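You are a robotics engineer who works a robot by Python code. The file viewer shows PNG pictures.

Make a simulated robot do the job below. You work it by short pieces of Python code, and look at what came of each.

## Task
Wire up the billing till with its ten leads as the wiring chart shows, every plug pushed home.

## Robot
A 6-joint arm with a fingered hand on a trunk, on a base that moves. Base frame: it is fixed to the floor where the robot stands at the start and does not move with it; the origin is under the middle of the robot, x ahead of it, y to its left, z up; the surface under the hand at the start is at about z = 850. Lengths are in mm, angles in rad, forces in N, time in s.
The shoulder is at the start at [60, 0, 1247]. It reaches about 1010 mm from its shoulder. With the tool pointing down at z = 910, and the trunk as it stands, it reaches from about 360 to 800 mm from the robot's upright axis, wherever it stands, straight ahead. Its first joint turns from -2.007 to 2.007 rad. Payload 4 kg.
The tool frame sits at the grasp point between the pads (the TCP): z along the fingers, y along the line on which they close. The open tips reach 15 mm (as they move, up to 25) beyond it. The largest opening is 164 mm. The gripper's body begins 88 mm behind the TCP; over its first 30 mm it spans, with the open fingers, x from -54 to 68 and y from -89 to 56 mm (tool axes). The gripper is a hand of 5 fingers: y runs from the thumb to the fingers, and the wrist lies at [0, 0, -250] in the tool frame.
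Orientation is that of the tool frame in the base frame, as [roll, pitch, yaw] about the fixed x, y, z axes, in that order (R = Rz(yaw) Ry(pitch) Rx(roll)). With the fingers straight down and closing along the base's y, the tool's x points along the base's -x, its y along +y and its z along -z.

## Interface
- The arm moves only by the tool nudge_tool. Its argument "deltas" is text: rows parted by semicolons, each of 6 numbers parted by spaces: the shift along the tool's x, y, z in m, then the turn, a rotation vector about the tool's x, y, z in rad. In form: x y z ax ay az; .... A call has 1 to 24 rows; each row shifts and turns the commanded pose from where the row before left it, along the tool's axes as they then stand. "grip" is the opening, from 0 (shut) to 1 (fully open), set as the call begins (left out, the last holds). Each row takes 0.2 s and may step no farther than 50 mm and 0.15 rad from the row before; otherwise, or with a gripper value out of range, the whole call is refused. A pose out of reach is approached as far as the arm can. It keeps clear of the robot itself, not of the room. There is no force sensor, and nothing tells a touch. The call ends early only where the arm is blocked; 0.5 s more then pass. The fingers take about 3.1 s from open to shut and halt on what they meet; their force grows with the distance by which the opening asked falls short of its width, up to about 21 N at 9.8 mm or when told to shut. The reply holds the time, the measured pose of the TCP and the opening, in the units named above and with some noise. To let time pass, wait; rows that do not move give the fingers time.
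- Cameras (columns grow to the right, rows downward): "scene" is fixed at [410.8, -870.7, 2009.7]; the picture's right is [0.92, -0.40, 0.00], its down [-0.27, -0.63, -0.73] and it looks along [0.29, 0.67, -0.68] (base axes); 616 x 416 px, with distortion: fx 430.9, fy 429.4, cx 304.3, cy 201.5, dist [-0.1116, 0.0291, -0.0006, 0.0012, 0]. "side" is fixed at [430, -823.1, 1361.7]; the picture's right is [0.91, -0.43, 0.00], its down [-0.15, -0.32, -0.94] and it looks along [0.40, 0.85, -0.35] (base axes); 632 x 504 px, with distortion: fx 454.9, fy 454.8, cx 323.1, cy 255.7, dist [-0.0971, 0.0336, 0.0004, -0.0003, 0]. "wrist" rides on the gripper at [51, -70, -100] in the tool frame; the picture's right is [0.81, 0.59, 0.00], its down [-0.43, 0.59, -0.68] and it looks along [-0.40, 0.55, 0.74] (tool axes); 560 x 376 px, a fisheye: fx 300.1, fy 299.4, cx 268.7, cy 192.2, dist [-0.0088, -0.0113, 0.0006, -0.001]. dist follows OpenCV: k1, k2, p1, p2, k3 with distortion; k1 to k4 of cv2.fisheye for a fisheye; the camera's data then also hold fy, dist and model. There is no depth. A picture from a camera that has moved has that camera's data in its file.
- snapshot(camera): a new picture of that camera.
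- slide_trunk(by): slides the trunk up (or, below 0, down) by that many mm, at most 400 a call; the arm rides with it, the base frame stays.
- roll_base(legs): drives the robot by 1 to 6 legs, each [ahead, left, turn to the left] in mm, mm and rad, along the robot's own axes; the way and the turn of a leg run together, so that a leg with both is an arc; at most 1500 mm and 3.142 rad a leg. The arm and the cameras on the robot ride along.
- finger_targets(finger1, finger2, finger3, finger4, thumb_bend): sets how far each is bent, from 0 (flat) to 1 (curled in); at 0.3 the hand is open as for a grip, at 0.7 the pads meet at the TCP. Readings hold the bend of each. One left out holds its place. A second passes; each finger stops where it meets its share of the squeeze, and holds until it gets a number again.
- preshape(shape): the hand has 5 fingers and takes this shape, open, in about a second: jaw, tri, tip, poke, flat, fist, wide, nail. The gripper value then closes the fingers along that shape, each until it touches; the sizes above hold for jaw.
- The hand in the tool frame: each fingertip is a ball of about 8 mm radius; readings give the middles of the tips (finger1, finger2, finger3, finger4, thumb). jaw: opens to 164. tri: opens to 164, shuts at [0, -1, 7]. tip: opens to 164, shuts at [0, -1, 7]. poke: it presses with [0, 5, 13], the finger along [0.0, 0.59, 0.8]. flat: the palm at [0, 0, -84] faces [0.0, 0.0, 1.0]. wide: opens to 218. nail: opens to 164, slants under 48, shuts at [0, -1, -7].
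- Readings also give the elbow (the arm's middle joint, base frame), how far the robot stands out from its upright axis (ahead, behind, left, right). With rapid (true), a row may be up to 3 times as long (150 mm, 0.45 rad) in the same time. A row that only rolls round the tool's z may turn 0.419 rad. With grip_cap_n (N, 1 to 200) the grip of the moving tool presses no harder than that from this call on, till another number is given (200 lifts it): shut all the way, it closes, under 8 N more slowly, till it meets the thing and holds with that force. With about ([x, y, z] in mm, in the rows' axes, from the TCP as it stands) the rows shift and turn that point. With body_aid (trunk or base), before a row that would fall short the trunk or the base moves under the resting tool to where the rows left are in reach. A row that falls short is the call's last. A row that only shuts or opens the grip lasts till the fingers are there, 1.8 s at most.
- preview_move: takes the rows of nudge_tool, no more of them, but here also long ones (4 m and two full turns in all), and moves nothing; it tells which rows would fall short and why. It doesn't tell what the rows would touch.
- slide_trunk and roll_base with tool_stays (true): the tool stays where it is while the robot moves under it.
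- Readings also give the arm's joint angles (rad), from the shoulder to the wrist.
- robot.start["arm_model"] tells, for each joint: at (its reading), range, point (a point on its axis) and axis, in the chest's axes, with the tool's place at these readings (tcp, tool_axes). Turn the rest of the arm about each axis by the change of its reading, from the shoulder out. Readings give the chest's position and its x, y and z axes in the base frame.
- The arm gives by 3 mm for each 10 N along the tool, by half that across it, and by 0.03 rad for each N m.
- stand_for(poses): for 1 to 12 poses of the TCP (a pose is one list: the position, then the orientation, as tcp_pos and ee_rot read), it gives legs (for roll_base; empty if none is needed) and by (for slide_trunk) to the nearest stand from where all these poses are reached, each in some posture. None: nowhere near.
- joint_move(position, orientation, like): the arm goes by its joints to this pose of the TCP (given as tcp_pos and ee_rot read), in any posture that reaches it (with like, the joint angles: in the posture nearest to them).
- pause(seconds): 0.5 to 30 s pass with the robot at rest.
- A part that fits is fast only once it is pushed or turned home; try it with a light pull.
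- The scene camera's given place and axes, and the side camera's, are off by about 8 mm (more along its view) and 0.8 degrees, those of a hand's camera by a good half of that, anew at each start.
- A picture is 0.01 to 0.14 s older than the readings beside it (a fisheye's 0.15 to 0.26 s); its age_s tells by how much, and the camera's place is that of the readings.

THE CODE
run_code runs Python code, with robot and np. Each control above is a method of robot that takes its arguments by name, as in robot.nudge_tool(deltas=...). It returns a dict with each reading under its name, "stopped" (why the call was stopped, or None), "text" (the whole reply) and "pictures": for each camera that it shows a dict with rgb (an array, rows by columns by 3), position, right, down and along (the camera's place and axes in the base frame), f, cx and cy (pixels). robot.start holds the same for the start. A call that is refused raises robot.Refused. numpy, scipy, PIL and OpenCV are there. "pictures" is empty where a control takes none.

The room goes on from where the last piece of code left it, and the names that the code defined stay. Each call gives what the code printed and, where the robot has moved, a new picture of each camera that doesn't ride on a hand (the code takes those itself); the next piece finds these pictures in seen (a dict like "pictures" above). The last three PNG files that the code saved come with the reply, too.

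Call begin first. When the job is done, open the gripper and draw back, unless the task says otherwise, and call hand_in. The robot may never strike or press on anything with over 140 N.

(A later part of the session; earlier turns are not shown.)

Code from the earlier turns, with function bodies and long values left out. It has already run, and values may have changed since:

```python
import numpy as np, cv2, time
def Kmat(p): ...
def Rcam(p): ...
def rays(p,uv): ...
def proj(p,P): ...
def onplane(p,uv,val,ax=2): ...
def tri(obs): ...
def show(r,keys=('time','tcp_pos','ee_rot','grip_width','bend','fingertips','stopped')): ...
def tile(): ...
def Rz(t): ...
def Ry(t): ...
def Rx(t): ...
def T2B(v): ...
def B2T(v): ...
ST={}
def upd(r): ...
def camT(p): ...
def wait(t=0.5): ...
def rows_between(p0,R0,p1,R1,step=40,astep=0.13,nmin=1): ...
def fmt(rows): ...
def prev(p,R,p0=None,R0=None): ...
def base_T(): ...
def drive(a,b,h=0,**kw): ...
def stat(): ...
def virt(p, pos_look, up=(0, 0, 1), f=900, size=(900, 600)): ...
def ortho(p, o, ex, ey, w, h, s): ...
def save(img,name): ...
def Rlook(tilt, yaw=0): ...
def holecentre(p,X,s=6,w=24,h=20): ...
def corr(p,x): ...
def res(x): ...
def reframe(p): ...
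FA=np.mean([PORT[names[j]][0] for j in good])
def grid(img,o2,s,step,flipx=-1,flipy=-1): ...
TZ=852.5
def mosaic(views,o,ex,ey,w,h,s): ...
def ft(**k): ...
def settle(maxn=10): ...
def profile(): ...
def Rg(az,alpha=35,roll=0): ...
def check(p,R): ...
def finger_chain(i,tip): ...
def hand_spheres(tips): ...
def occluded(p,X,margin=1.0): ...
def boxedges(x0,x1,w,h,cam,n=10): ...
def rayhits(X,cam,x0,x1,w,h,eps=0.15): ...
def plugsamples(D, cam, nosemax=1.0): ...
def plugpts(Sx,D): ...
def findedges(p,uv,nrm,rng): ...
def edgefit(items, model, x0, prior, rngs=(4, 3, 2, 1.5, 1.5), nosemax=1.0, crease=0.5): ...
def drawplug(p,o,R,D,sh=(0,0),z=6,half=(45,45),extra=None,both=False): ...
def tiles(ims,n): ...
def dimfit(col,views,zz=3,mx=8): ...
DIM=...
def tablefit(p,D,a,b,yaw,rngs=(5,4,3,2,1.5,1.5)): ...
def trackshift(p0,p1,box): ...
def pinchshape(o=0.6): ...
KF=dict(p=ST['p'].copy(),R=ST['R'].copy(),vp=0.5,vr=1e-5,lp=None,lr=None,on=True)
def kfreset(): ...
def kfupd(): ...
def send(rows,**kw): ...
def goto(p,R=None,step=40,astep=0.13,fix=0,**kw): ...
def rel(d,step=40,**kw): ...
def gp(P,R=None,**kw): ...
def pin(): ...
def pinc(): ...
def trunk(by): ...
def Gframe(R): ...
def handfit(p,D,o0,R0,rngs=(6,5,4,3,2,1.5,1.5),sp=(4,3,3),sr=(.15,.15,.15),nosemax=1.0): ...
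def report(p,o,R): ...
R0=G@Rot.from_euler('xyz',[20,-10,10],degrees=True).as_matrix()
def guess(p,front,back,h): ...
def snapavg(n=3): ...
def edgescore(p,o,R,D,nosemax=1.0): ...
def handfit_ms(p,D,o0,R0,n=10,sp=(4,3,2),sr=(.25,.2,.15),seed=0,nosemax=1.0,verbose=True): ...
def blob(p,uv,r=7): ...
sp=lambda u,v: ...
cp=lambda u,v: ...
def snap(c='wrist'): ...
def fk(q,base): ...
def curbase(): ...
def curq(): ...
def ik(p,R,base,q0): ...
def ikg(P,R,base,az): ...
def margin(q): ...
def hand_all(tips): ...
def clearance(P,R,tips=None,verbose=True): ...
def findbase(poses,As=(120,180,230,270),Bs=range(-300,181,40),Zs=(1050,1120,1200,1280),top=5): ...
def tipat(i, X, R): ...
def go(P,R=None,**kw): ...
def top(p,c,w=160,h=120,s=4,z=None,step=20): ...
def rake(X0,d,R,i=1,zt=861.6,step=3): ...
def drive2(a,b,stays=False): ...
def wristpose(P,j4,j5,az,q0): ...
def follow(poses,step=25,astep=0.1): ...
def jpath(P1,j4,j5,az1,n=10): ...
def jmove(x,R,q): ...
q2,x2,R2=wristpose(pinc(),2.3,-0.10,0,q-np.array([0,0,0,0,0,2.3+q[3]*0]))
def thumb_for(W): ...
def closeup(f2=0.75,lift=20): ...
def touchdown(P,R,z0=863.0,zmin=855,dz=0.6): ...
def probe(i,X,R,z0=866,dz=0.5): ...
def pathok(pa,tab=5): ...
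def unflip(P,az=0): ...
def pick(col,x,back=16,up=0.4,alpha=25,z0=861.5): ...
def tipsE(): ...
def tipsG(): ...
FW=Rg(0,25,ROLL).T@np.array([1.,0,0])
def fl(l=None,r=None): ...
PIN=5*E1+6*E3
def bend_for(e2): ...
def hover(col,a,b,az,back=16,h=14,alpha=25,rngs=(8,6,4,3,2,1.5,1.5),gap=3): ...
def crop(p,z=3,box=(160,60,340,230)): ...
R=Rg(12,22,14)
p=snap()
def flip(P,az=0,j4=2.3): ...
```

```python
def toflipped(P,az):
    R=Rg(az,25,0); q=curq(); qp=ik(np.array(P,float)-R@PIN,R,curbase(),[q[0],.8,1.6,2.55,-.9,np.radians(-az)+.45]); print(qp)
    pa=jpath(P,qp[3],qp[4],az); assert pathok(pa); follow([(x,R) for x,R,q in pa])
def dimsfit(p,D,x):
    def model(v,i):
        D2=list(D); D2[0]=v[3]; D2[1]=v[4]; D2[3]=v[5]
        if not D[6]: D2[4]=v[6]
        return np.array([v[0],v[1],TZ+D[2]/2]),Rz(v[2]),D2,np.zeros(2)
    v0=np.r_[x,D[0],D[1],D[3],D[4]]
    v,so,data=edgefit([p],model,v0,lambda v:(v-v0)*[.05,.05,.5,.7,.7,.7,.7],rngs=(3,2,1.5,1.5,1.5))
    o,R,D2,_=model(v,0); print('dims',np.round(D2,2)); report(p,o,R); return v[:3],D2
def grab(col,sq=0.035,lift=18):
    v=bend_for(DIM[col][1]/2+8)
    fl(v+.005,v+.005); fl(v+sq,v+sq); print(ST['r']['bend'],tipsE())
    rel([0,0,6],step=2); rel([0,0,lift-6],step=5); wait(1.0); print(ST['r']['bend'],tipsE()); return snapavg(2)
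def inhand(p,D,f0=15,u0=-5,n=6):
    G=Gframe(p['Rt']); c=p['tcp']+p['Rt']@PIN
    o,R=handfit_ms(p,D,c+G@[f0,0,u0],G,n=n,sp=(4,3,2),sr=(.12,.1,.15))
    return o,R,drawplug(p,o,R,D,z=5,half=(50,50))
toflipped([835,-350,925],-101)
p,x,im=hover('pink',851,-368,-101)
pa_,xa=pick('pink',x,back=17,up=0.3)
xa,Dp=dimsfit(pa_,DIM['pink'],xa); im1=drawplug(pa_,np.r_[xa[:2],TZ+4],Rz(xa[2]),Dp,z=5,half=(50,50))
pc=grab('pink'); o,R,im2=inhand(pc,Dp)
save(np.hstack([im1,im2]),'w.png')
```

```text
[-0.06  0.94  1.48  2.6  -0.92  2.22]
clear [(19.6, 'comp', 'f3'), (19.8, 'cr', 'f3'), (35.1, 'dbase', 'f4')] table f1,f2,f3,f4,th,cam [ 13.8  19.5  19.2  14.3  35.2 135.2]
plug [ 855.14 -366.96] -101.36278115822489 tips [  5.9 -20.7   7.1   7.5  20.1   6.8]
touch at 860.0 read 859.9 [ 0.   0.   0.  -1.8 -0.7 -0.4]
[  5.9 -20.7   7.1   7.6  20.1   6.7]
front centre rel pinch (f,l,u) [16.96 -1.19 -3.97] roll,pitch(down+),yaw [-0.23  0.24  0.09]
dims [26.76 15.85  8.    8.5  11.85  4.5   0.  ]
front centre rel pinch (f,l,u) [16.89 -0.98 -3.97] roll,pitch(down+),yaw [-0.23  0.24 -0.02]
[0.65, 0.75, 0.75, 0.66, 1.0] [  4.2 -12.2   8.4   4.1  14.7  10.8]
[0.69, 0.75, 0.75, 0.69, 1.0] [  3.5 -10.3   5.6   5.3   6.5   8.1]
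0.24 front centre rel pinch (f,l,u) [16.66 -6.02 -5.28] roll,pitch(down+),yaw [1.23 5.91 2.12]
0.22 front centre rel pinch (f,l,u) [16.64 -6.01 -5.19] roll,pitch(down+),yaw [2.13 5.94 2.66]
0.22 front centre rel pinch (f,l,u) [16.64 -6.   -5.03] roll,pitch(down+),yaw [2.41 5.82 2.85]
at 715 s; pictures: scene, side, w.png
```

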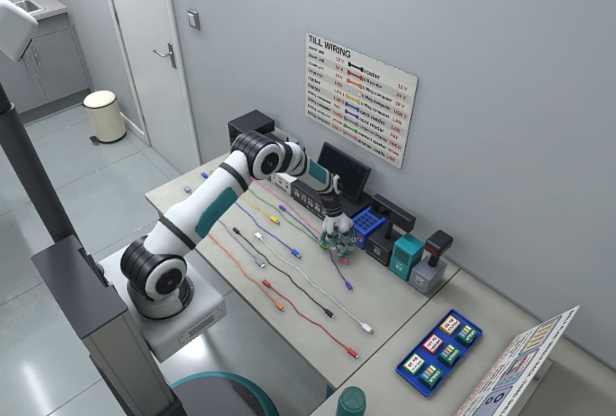

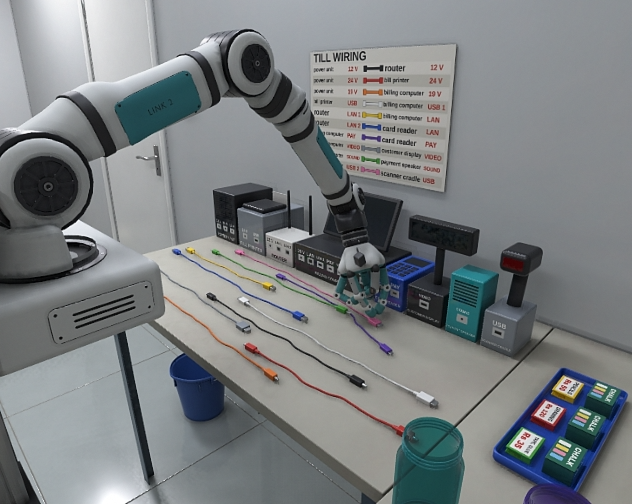

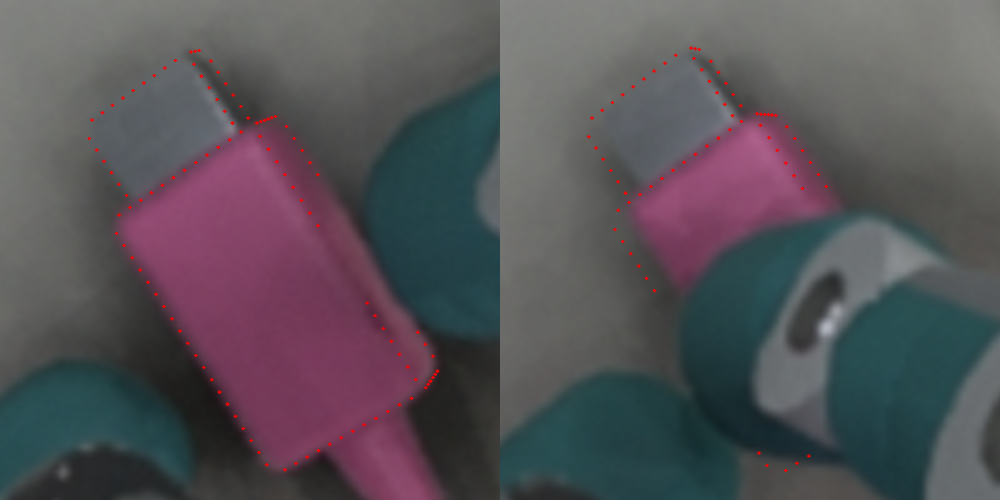

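```python
fl(0.6,0.6)
p,x,im=hover('pink',xa[0],xa[1],np.degrees(xa[2]))
pa_,xa=pick('pink',x,back=16,up=-0.3)
ims=[crop(pa_,2)]
for v in (0.655,0.668):
    fl(v,v); wait(); print(v,ST['r']['bend'],tipsE()); ims.append(crop(snap(),2))
for k in range(3):
    rel([0,0,3],step=1); wait(); print(ST['r']['bend'],tipsE()); ims.append(crop(snap(),2))
save(tiles(ims,3),'w.png')
```

```text
clear [(15.0, 'comp', 'f3'), (15.8, 'cr', 'f3'), (34.6, 'dbase', 'f4')] table f1,f2,f3,f4,th,cam [ 13.4  19.5  19.2  12.7  35.2 135.2]
plug [ 852.17 -367.59] -99.20581767511376 tips [  5.7 -19.3   7.2   5.8  19.2   6.5]
touch at 860.5 read 860.4 [ 0.4 -1.4 -1.   0.3 -0.1 -0.3]
[  6.3 -20.4   6.    6.4  18.8   7.6]
front centre rel pinch (f,l,u) [16.81  0.01 -4.58] roll,pitch(down+),yaw [ 0.17  0.02 -0.24]
0.655 [0.66, 0.75, 0.75, 0.65, 1.0] [  4.4 -17.4   5.4   4.6  16.6   5.9]
0.668 [0.67, 0.75, 0.75, 0.65, 1.0] [  4.8 -17.5   7.    5.9  12.3   7.2]
[0.66, 0.75, 0.75, 0.66, 1.0] [  4.8 -15.2   7.2   5.6  15.1   7.4]
[0.66, 0.75, 0.75, 0.66, 1.0] [  4.8 -15.2   7.2   4.9  14.8   6.4]
[0.66, 0.75, 0.75, 0.66, 1.0] [  4.8 -15.2   7.2   4.9  14.8   6.4]
at 733 s; pictures: scene, side, w.png
```

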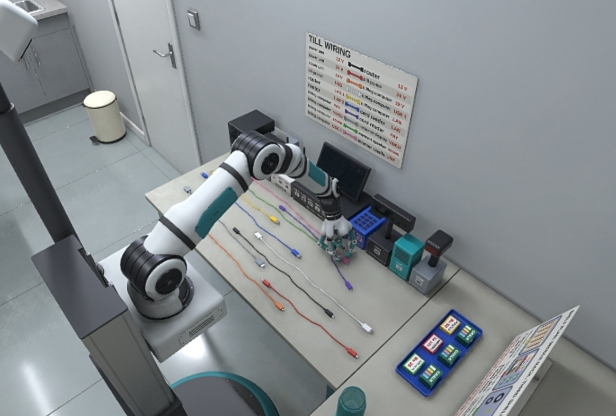

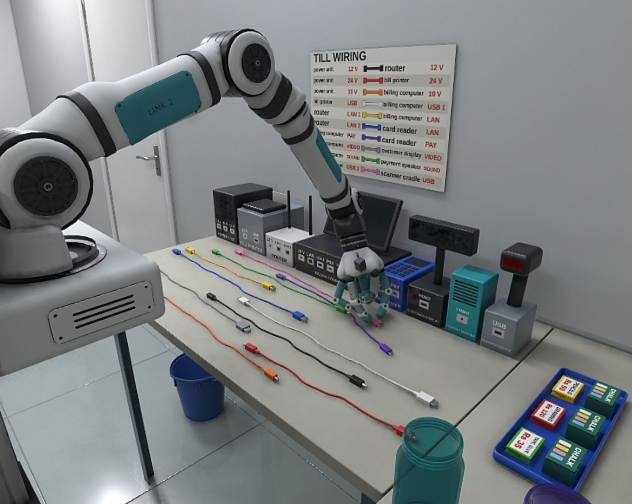

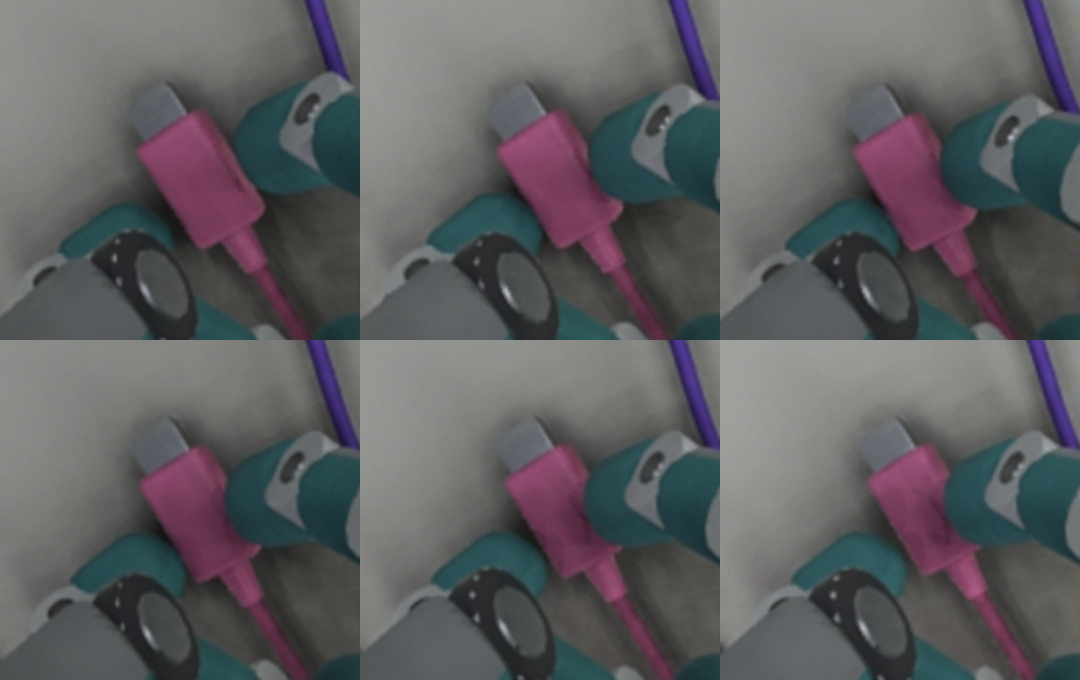

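```python
rel([0,0,8]); fl(0.6,0.6)
p,x,im=hover('pink',xa[0],xa[1],np.degrees(xa[2]),gap=2.5)
pa_,xa=pick('pink',x,back=15,up=-2.8)
ims=[crop(pa_,2)]
for v in (0.665,0.685):
    fl(v,v); wait(); print(v,ST['r']['bend'],tipsE(),pin()[2]); ims.append(crop(snap(),2))
for k in range(3):
    rel([0,0,4],step=1); wait(); print(ST['r']['bend'],tipsE()); ims.append(crop(snap(),2))
save(tiles(ims,3),'w.png')
```

```text
clear [(21.4, 'comp', 'f3'), (22.4, 'cr', 'f3'), (37.0, 'dbase', 'f4')] table f1,f2,f3,f4,th,cam [ 13.2  19.5  19.2  13.8  35.8 135.2]
plug [ 852.83 -368.21] -100.43786982374368 tips [  7.3 -19.8   6.7   5.8  19.    7.2]
touch at 859.5 read 860.3 [ 0.   0.   0.   1.1 -0.5 -0.5]
[  4.8 -19.    7.7   6.6  19.3   6.5]
front centre rel pinch (f,l,u) [15.12 -1.08 -2.97] roll,pitch(down+),yaw [ 0.05  0.24 -0.69]
0.665 [0.64, 0.75, 0.75, 0.67, 1.0] [  3.7 -13.9   6.2   9.3  17.1   7.6] 860.9841958128868
0.685 [0.65, 0.75, 0.75, 0.67, 1.0] [  3.7 -12.9   7.2   6.2  15.5   8. ] 862.2196118795159
[0.64, 0.75, 0.75, 0.68, 1.0] [  4.3 -11.2   7.    4.6  16.    9. ]
[0.67, 0.75, 0.75, 0.66, 1.0] [  5.9 -13.5   7.8  -2.9  14.6   8.1]
[0.67, 0.75, 0.75, 0.69, 1.0] [ -0.1 -10.3   6.   -7.1  14.8   6.3]
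at 753 s; pictures: scene, side, w.png
```

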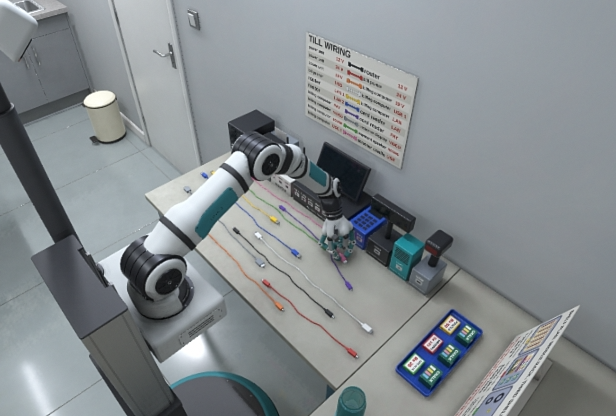

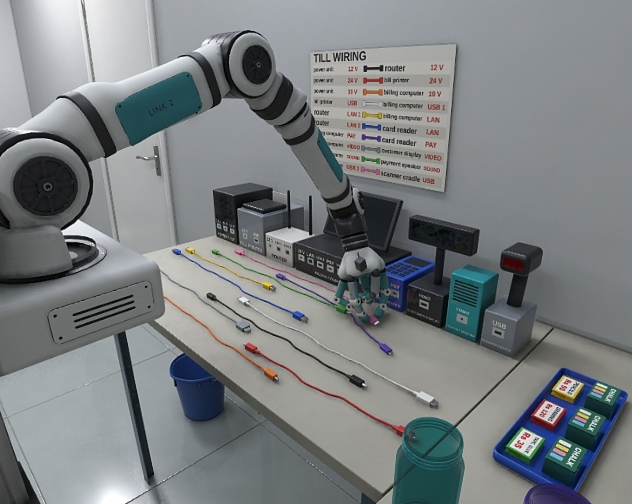

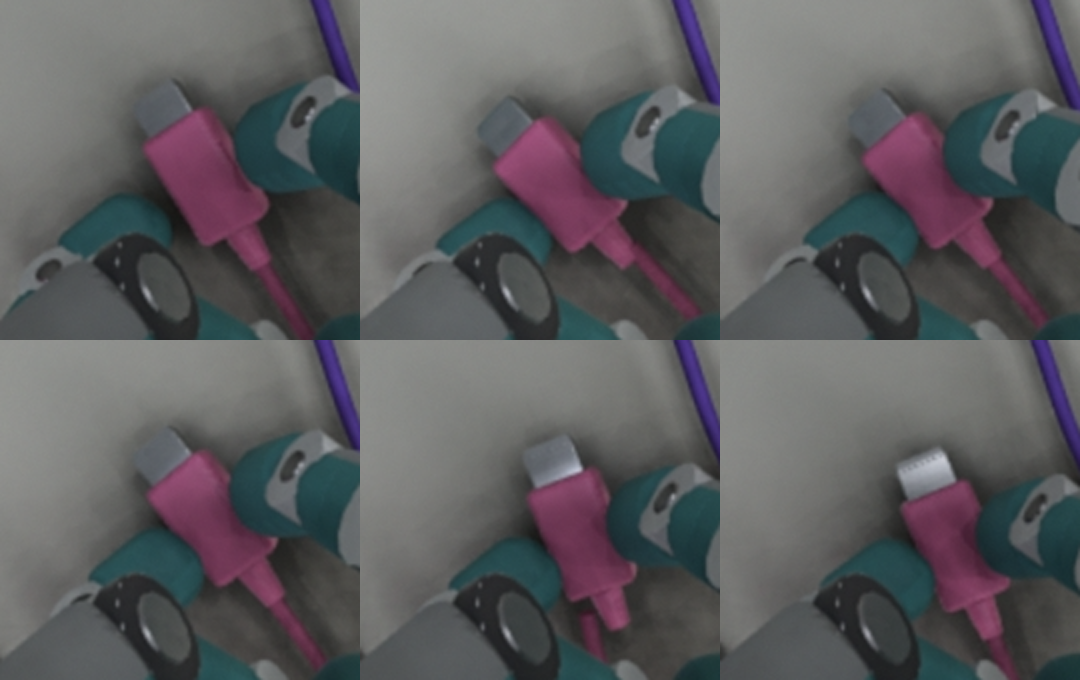

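```python
ims=[]
for i in range(6):
    if i in(2,4): rel([0,0,5],step=2)
    wait(); print(ST['r']['bend'],tipsE()); ims.append(crop(snap(),2,(180,70,360,240)))
save(tiles(ims,3),'w.png')
```

```text
[0.67, 0.75, 0.75, 0.69, 1.0] [ -0.1 -10.3   6.   -7.1  14.8   6.3]
[0.67, 0.75, 0.75, 0.69, 1.0] [ -0.1 -10.3   6.   -7.1  14.8   6.3]
[0.71, 0.75, 0.75, 0.68, 1.0] [  3.7 -11.7   7.5 -10.9  10.2   3.6]
[0.71, 0.75, 0.75, 0.68, 1.0] [  3.7 -10.9   7.  -10.9  10.2   3.6]
[0.71, 0.75, 0.75, 0.68, 1.0] [  3.7 -10.9   7.  -10.9  10.2   3.6]
[0.71, 0.75, 0.75, 0.68, 1.0] [  3.7 -10.9   7.  -10.9  10.2   3.6]
at 758 s; pictures: scene, side, w.png
```

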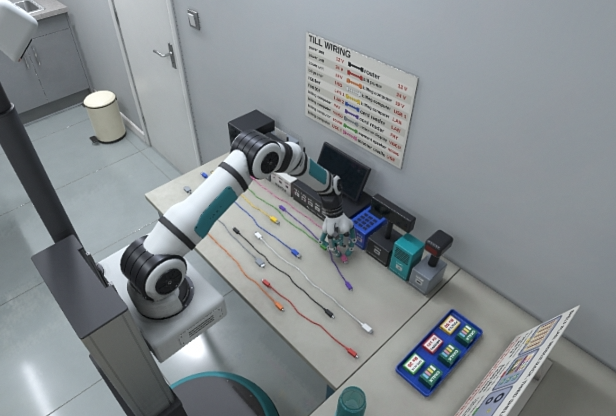

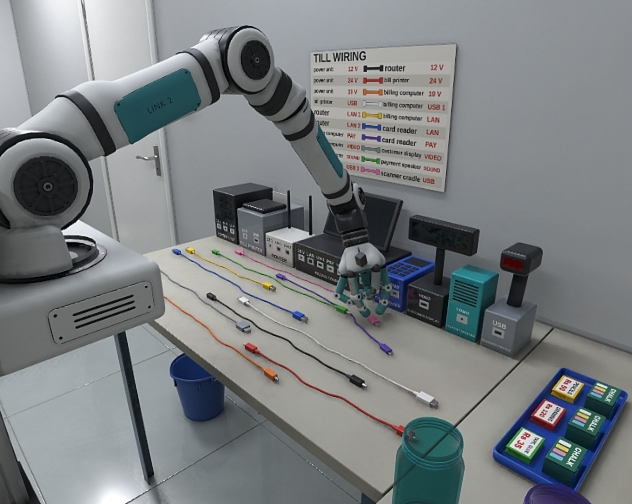

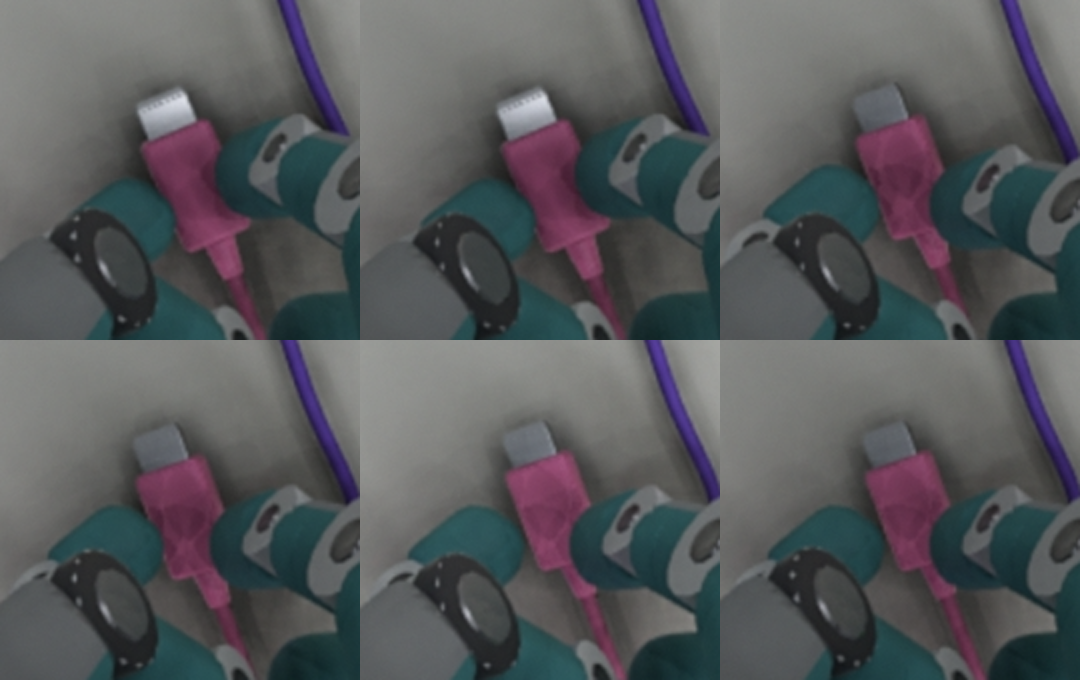

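```python
rel([0,0,15]); wait(2); print(ST['r']['bend'],tipsE())
fl(None,0.685); print(ST['r']['bend'],tipsE()); wait(); print(ST['r']['bend'],tipsE())
fl(0.67,0.67); print(ST['r']['bend'],tipsE()); wait(); print(ST['r']['bend'],tipsE())
# squeeze the two tips on each other, in the air
for v in (0.69,0.70,0.71,0.72,0.73):
    fl(v,v); print(v,ST['r']['bend'],tipsE()); wait(1); print('   ',ST['r']['bend'],tipsE())
fl(0.6,0.6); wait(); print(ST['r']['bend'],tipsE())
p=snap(); save(top(p,(850,-370),160,120,s=3),'w.png')
```

```text
[0.71, 0.75, 0.75, 0.68, 1.0] [  3.7 -10.9   7.  -10.9  10.2   3.6]
[0.68, 0.75, 0.75, 0.68, 1.0] [  3.7 -10.9   7.    4.   12.3   6.7]
[0.68, 0.75, 0.75, 0.68, 1.0] [  3.7 -10.9   7.    4.   12.3   6.7]
[0.67, 0.75, 0.75, 0.67, 1.0] [  3.9 -12.8   7.    4.4  12.9   7.4]
[0.67, 0.75, 0.75, 0.67, 1.0] [  3.9 -12.8   7.    4.4  12.9   7.4]
0.69 [0.69, 0.75, 0.75, 0.69, 1.0] [ 2.9 -9.   7.4  3.  10.2  7.1]
    [0.69, 0.75, 0.75, 0.69, 1.0] [ 2.9 -9.   7.4  3.  10.2  7.1]
0.7 [0.7, 0.75, 0.75, 0.7, 1.0] [ 1.9 -8.4  7.1  2.1  8.2  6.9]
    [0.7, 0.75, 0.75, 0.7, 1.0] [ 1.9 -8.4  7.1  2.1  8.2  6.9]
0.71 [0.7, 0.75, 0.75, 0.71, 1.0] [ 1.7 -6.9  6.   2.6  7.2  5.6]
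    [0.7, 0.75, 0.75, 0.71, 1.0] [ 1.7 -6.9  6.   2.6  7.2  5.6]
0.72 [0.71, 0.75, 0.75, 0.71, 1.0] [ 2.1 -7.1  5.   2.6  7.2  5.6]
    [0.71, 0.75, 0.75, 0.71, 1.0] [ 2.1 -7.1  5.   2.6  7.2  5.6]
0.73 [0.71, 0.75, 0.75, 0.71, 1.0] [ 1.5 -5.7  4.1  0.8  6.2  5.1]
    [0.71, 0.75, 0.75, 0.71, 1.0] [ 1.5 -5.7  4.1  0.8  6.2  5.1]
[0.6, 0.75, 0.75, 0.6, 1.0] [  9.  -27.6   6.9   8.4  27.2   6.3]
at 775 s; pictures: scene, side, w.png
```

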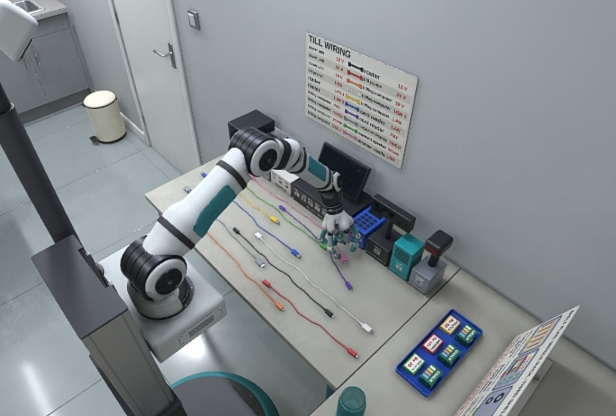

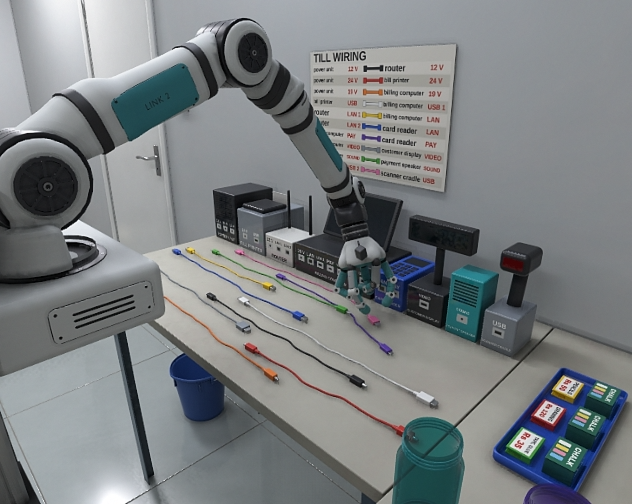

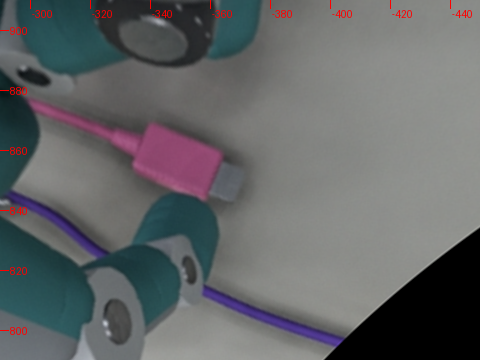

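```python
p,x,im=hover('pink',850,-361,-112,gap=2.5)
D=DIM['pink']; R=Rg(np.degrees(x[2]),25,0); G=Rz(x[2])
fl(0.668,0.668); wait(); print(tipsE()); mid=tipsG()[:,1].mean()
P=np.array([x[0],x[1],0])+G@[-14,-mid,0]; assert clearance(P+[0,0,859],R)>3
gp(P+[0,0,874],R); gp(P+[0,0,868],R); wait(); p=snap(); x2,im=tablefit(p,D,*x); report(p,np.r_[x2[:2],TZ+4],Rz(x2[2]))
ims=[crop(p,2)]
for z in (863,859,855):
    gp(P+[0,0,z],R,step=1.5); KF['on']=False; wait(); print(z,pin()[2],ST['r']['bend'],tipsE()); ims.append(crop(snap(),2))
for k in (8,8):
    rel([0,0,k],step=2); wait(); print(pin()[2],ST['r']['bend'],tipsE()); ims.append(crop(snap(),2))
KF['on']=True
save(tiles(ims,3),'w.png')
```

```text
clear [(4.2, 'cr', 'f3'), (8.1, 'comp', 'f3'), (32.8, 'dbase', 'f4')] table f1,f2,f3,f4,th,cam [ 12.5  19.5  19.2  13.2  35.1 135.2]
plug [ 853.71 -360.14] -112.38081277333912 tips [  7.  -19.8   7.3   5.7  19.3   6.7]
[  4.9 -15.5   7.1   5.2  16.4   7.5]
clear [(-1.1, 'cr', 'f3'), (9.8, 'comp', 'f3'), (28.5, 'dbase', 'f4')] table f1,f2,f3,f4,th,cam [ -2.8   4.5   4.2  -2.5  20.1 120.2]
Traceback (most recent call last):
  File "code70", line 5, in <module>
    P=np.array([x[0],x[1],0])+G@[-14,-mid,0]; assert clearance(P+[0,0,859],R)>3
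                                                     ^^^^^^^^^^^^^^^^^^^^^^^^^^
AssertionError
at 778 s; pictures: scene, side
```

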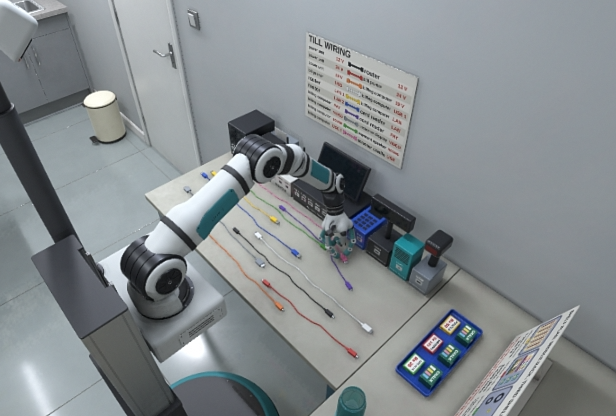

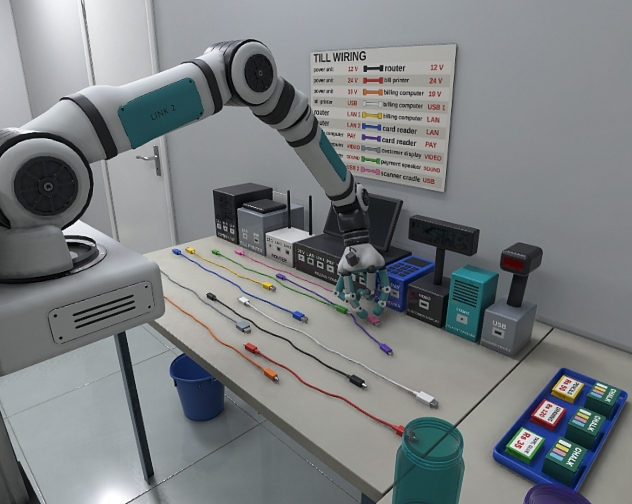

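```python
def setgap(sep):
    v=bend_for(sep/2); fl(0.62,0.62); fl(v,v); wait()
    for k in range(3):
        t=tipsE(); s=t[4]-t[1]
        if s<sep+1.0: break
        v+=(s-sep)/2/185; fl(v,v); wait()
    print('gap',round(v,3),tipsE()); return v
R=Rg(-103,25,0); rel([0,0,4]); gp(pinc(),R); setgap(28.3); mid=tipsG()[:,1].mean()
P=np.array([x[0],x[1],0])+G@[-14,-mid,0]; assert clearance(P+[0,0,859],R)>3
gp(P+[0,0,874],R); gp(P+[0,0,868],R); wait(); p=snap(); x2,im=tablefit(p,D,*x); report(p,np.r_[x2[:2],TZ+4],Rz(x2[2]))
ims=[crop(p,2)]
for z in (863,859,855):
    gp(P+[0,0,z],R,step=1.5); KF['on']=False; wait(); print(z,pin()[2],ST['r']['bend'],tipsE()); ims.append(crop(snap(),2))
for k in (8,8):
    rel([0,0,k],step=2); wait(); print(pin()[2],ST['r']['bend'],tipsE()); ims.append(crop(snap(),2))
KF['on']=True
save(tiles(ims,3),'w.png')
```

```text
gap 0.678 [  4.2 -12.4   6.7   4.   13.7   6.9]
clear [(9.6, 'cr', 'f3'), (10.3, 'comp', 'f3'), (35.3, 'dbase', 'f4')] table f1,f2,f3,f4,th,cam [ -2.7   4.5   4.2  -2.5  20.1 120.2]
front centre rel pinch (f,l,u) [ 12.39  -2.7  -11.6 ] roll,pitch(down+),yaw [-0.01  0.07 -9.73]
863 864.4841609965919 [0.67, 0.75, 0.75, 0.66, 1.0] [  4.6 -13.8   8.3   4.2  14.9   7.2]
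859 863.1124813429562 [0.66, 0.75, 0.75, 0.67, 1.0] [  4.2 -14.4   9.1   2.6  15.4   7.1]
goto off by 7.075069276579171 0.007445569229376142
Traceback (most recent call last):
  File "code71", line 14, in <module>
    gp(P+[0,0,z],R,step=1.5); KF['on']=False; wait(); print(z,pin()[2],ST['r']['bend'],tipsE()); ims.append(crop(snap(),2))
    ~~^^^^^^^^^^^^^^^^^^^^^^
RuntimeError:  [-0.059, 1.127, 0.0, 1.299, 2.609, -0.927, 2.253]
elbow: [644.3, -51.2, 1371.8]
joints allow a turn about the tool's z of: [0.698, -5.236]
trunk travel left (down, up): [-783.0, 207.0]
robot x, y, heading: [280.2, -209.3, 0.36]
stands out: [750.0, 350.0, 312.0, 308.0]
chest position: [282.7, -208.5, 1255.3]
chest axes: [[0.9354, 0.3535, -0.0009], [-0.3535, 0.9354, -0.0013], [0.0004, 0.0015, 1.0]]
at 790 s; pictures: scene, side
```

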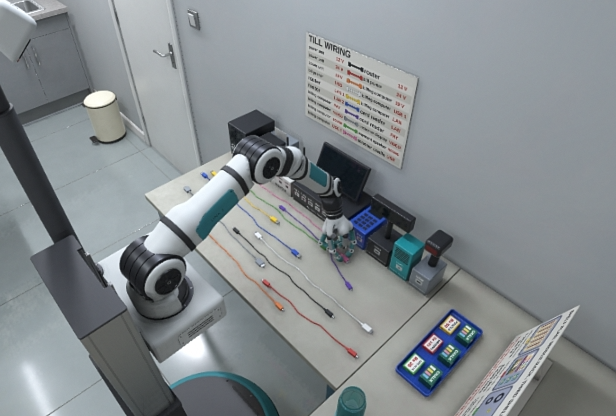

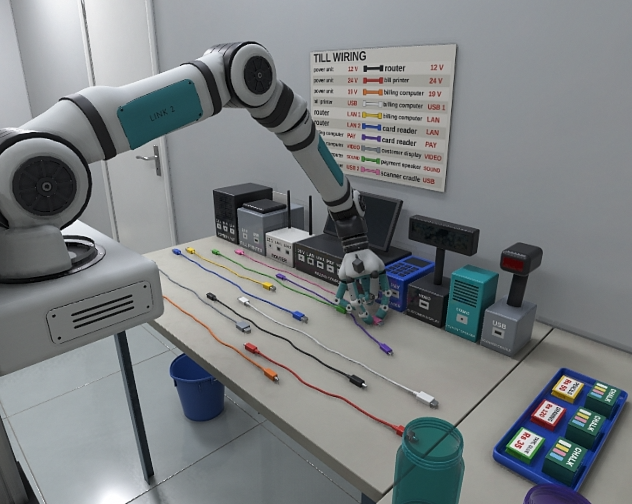

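```python
wait(); print(pin()[2],ST['r']['bend'],tipsE()); ims.append(crop(snap(),2))
for k in (10,8):
    rel([0,0,k],step=2); wait(); print(pin()[2],ST['r']['bend'],tipsE()); ims.append(crop(snap(),2))
KF['on']=True
save(tiles(ims,3),'w.png')
```

```text
862.1337760592744 [0.66, 0.75, 0.75, 0.67, 1.0] [  2.9 -13.5   6.5   3.8  14.3   7. ]
863.570018139589 [0.66, 0.75, 0.75, 0.67, 1.0] [  2.9 -13.8   6.2   4.5  15.    6.7]
872.670018139589 [0.66, 0.75, 0.75, 0.67, 1.0] [  2.9 -13.8   6.2   4.5  15.    6.7]
at 794 s; pictures: scene, side, w.png
```

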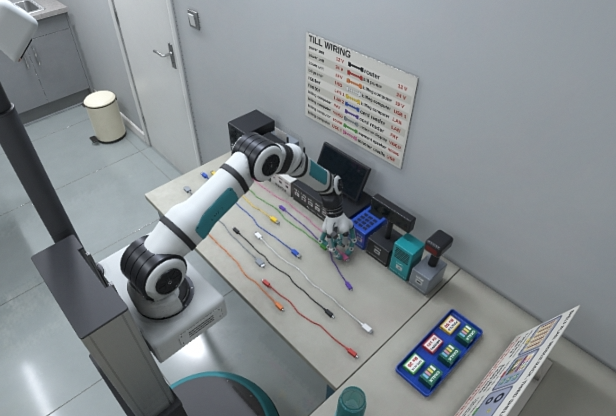

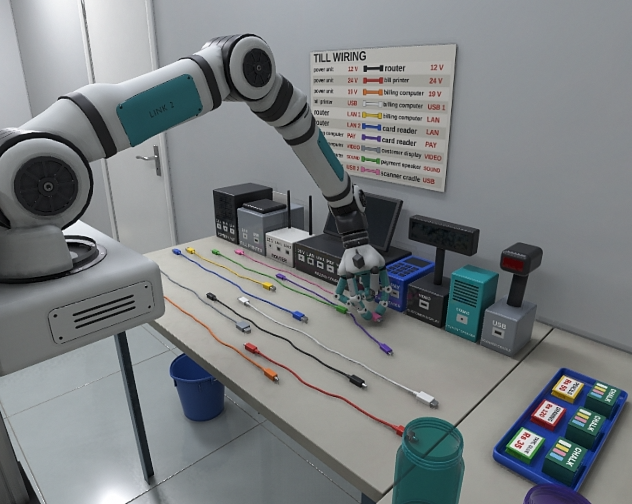

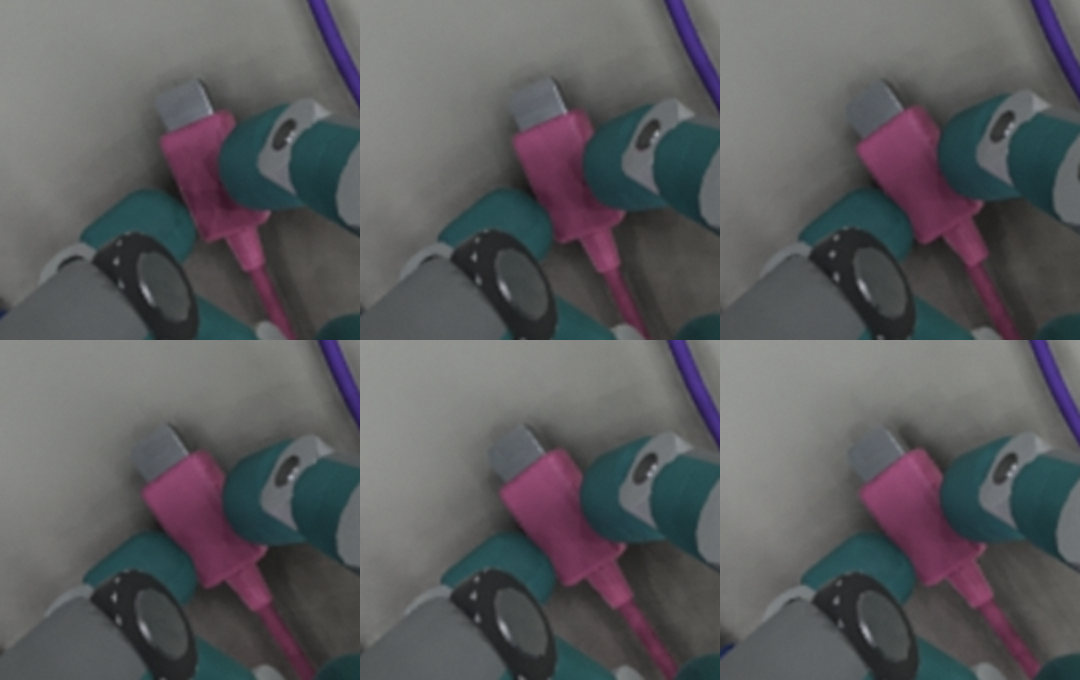

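```python
def pressdown(zs=(860,856,852,849)):
    KF['on']=False
    for z in zs:
        rel([0,0,z-pinc()[2]],step=2); wait(); print(z,pin()[2].round(1),tipsE())
    rel([0,0,864-pinc()[2]],step=2); KF['on']=True
pressdown()
rel([0,0,16],step=4); wait(1.0); print(tipsE()); pc=snapavg(2)
o,R,im2=inhand(pc,Dp); save(np.hstack([crop(pc,3)[:500],im2]),'w.png')
```

```text
860 862.0 [  4.7 -15.2   7.8   2.9  14.1   6.9]
856 861.8 [  3.6 -14.2   8.1   2.8  14.2   7.8]
852 862.4 [  3.4 -13.    6.5   3.5  15.5   6.9]
849 861.3 [  4.7 -13.7   7.7   3.3  14.    8.1]
[  5.8 -13.3   7.9   5.9  14.9   8.4]
0.38 front centre rel pinch (f,l,u) [18.98 -0.39 -4.24] roll,pitch(down+),yaw [-1.2   3.49 -1.79]
0.38 front centre rel pinch (f,l,u) [18.98 -0.41 -4.17] roll,pitch(down+),yaw [-1.13  3.46 -1.73]
0.38 front centre rel pinch (f,l,u) [18.98 -0.4  -4.18] roll,pitch(down+),yaw [-1.19  3.42 -1.76]
at 805 s; pictures: scene, side, w.png
```

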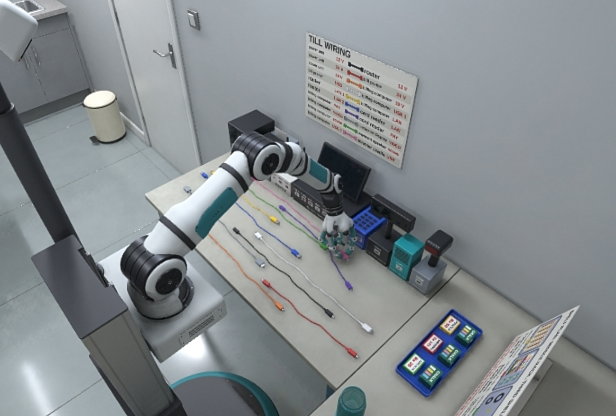

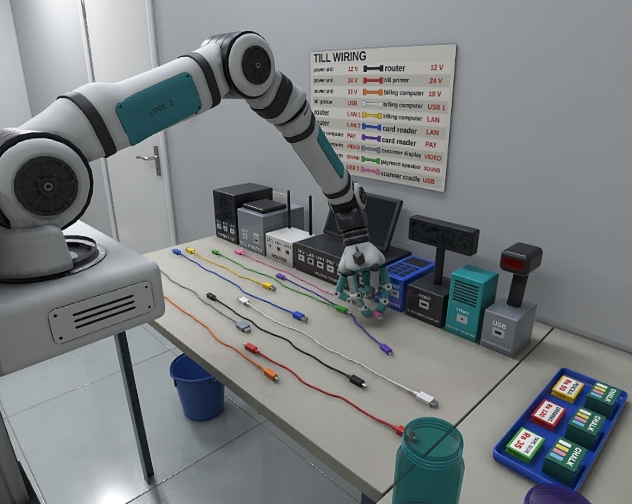

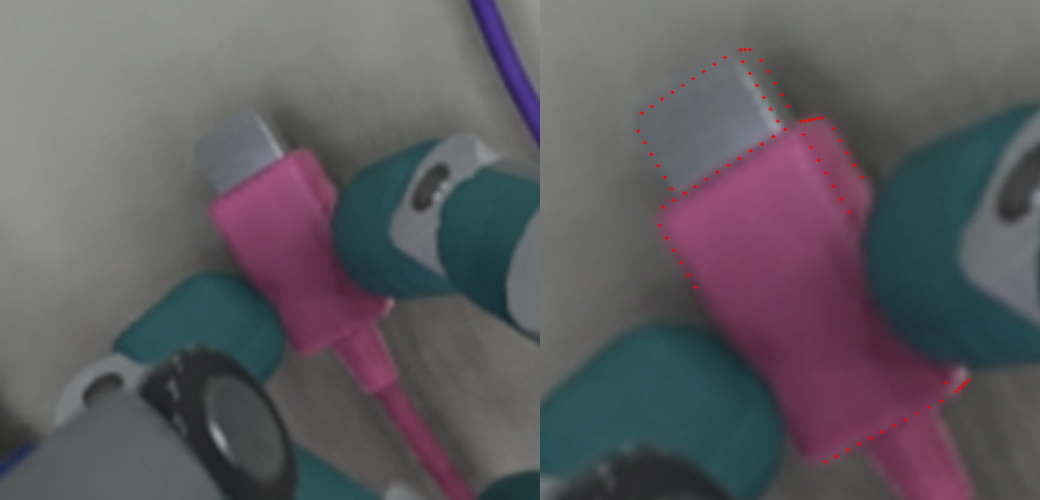

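```python
def follow(poses,step=14,astep=0.07):
    rows=[]; p0,R0=KF['p'],KF['R']
    for x,R in poses: rows+=rows_between(p0,R0,x,R,step,astep); p0,R0=x,R
    return send(rows)
ims=[]
go([850,-400,900],Rg(-97,25,0),step=10); go([845,-540,900],Rg(-85,25,0),step=12); wait(); ims.append(crop(snap(),2)); stat()
pa=jpath([815,-590,920],2.3,-0.09,-10); print(pa[-1][2],pa[-1][1][:,2],pa[-1][1]@FW); assert pathok(pa)
follow([(x,R) for x,R,q in pa]); wait(); ims.append(crop(snap(),2)); print(tipsE())
save(tiles(ims,2),'w.png')
```

```text
t 811.0 p [ 845.99 -532.23  902.2 ] z [ 0.04 -0.42 -0.91] y [-0.08  0.9  -0.42] q [0.262, 0.962, 0.0, 1.513, 2.419, -0.646, 1.829] base [ 195.48 -290.01    0.02] chest 1253.6
[ 0.49  0.79  1.82  2.3  -0.09  0.48] [ 0.37 -0.26 -0.89] [ 0.98 -0.17 -0.01]
[  7.3 -12.6   8.    5.9  14.9   8.4]
at 816 s; pictures: scene, side, w.png
```

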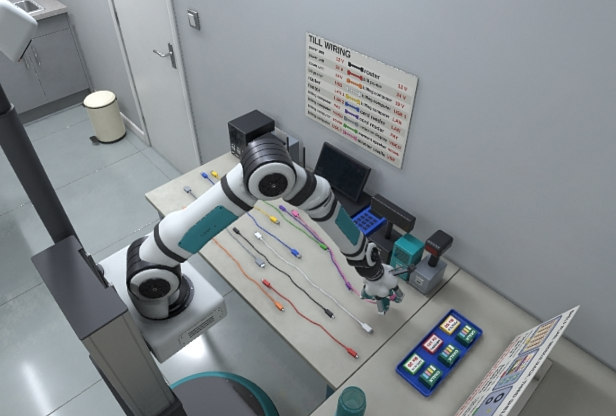

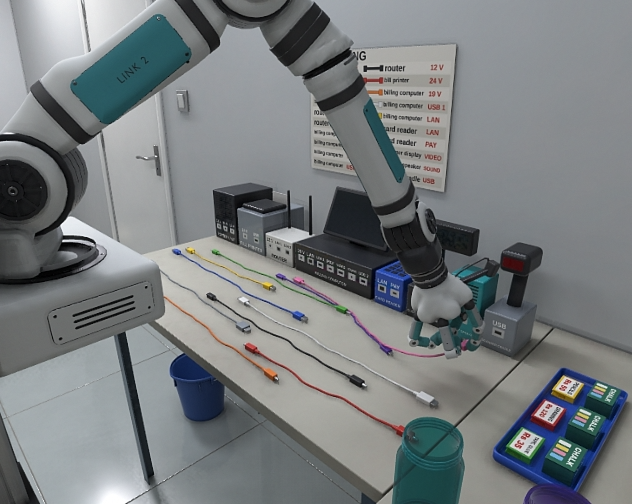

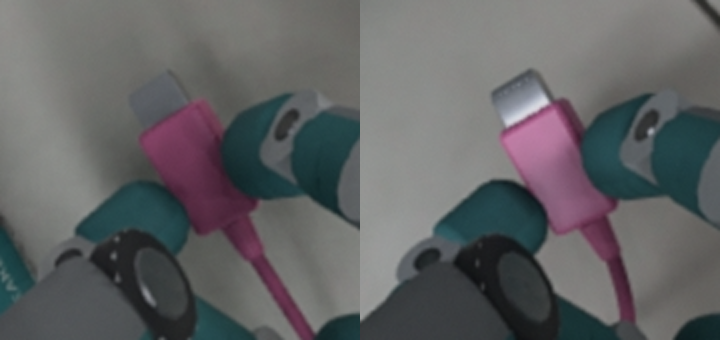

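```python
q=curq(); q2,x2,R2=wristpose(pinc(),0.3,0.10,-10,q+np.array([0,0,0,0,0,q[3]-0.3])); print(q2); jmove(x2,R2,q2); stat()
R0=Rg(0,25,0)
pa=jpath([830,-602,905],0.8,0.3,0,n=5); print(pa[-1][2])
go([830,-602,905],R0,step=10,astep=0.05); stat()
PV=[]
for P in ([830,-602,905],[860,-602,899],[880,-602,899]):
    gp(P,R0,step=8); wait(); PV.append(snap())
stat()
ims=[grid(ortho(p,[FA,-550,940],[0,-1,0],[0,0,-1],100,95,5),(-550,940),5,10) for p in PV]
save(np.vstack([np.hstack(ims),np.hstack([cv2.resize(p['rgb'],(500,336)) for p in PV])]),'w.png')
```

```text
[0.53 0.79 1.81 0.3  0.1  2.49]
Traceback (most recent call last):
  File "code75", line 2, in <module>
    q=curq(); q2,x2,R2=wristpose(pinc(),0.3,0.10,-10,q+np.array([0,0,0,0,0,q[3]-0.3])); print(q2); jmove(x2,R2,q2); stat()
                                                                                                   ~~~~~^^^^^^^^^^
  File "code42", line 22, in jmove
    r=upd(robot.joint_move(position=[float(v) for v in T2B(x)],orientation=[float(v) for v in Rot.from_matrix(Rz(TH)@R).as_euler('xyz')],like=like)); wait(); kfreset(); return r
          ~~~~~~~~~~~~~~~~^^^^^^^^^^^^^^^^^^^^^^^^^^^^^^^^^^^^^^^^^^^^^^^^^^^^^^^^^^^^^^^^^^^^^^^^^^^^^^^^^^^^^^^^^^^^^^^^^^^^^^^^^^^^^^^^^^^^^^^^^
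Refused: it found no way there; nothing moved
at 816 s; pictures: scene, side
```

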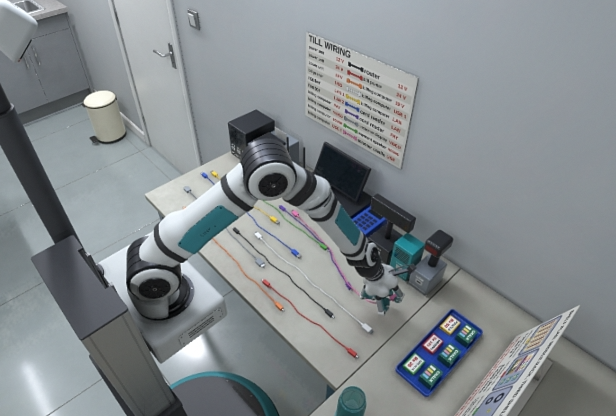

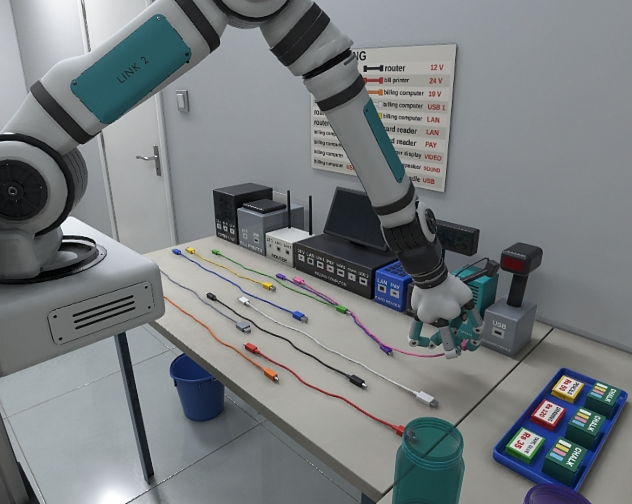

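```python
def cross(az,j5=0.14):
    q=curq(); P=pinc(); s=-np.sign(q[4])
    pa=[wristpose(P,q[3],v*s,az,q) for v in (-0.06,0.07,j5)]
    follow([(x,R) for q_,x,R in pa],astep=0.145); wait(); print('crossed',curq())
cross(-10)
```

```text
crossed [0.57 0.78 1.89 2.21 0.15 0.57]
at 817 s; pictures: scene, side
```

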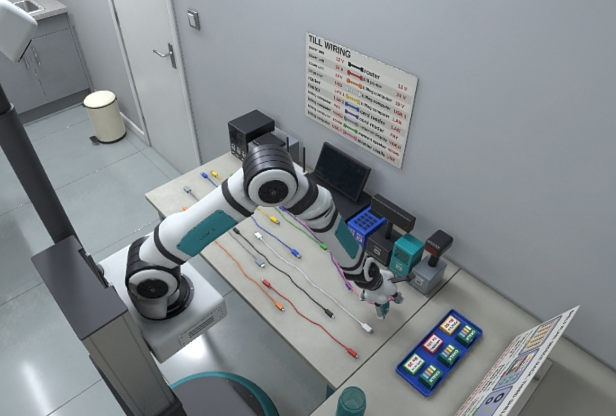

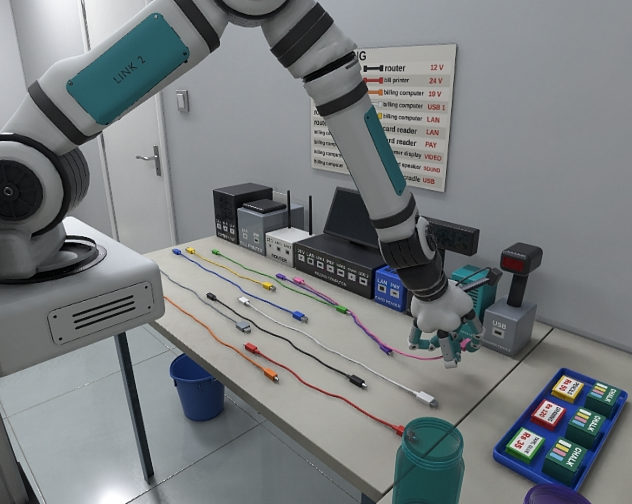

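```python
R0=Rg(0,25,0)
qi=ik(np.array([830,-602,905])-R0@PIN,R0,curbase(),[.5,.8,1.8,1.2,.25,1.5]); print(qi, ik(np.array([920,-602,899])-R0@PIN,R0,curbase(),qi))
pa=jpath([830,-602,905],qi[3],qi[4],0,n=6); follow([(x,R) for x,R,q in pa])
PV=[]
for P in ([830,-602,905],[860,-602,899],[880,-602,899]):
    go(P,R0,step=8); wait(); PV.append(snap())
stat(); print(tipsE())
ims=[grid(ortho(p,[FA,-550,940],[0,-1,0],[0,0,-1],100,95,5),(-550,940),5,10) for p in PV]
save(np.vstack([np.hstack(ims),np.hstack([cv2.resize(p['rgb'],(500,336)) for p in PV])]),'w.png')
```

```text
[0.62 0.89 1.66 0.82 0.33 1.81] [0.54 1.06 1.32 0.52 0.43 2.19]
t 823.2 p [ 872.43 -602.69  902.7 ] z [ 0.42 -0.   -0.91] y [-0.91  0.   -0.42] q [0.576, 0.967, 0.0, 1.503, 0.674, 0.363, 1.997] base [ 195.48 -290.01    0.02] chest 1254.1
[  7.3 -12.6   8.    5.9  14.9   8.4]
at 823 s; pictures: scene, side, w.png
```

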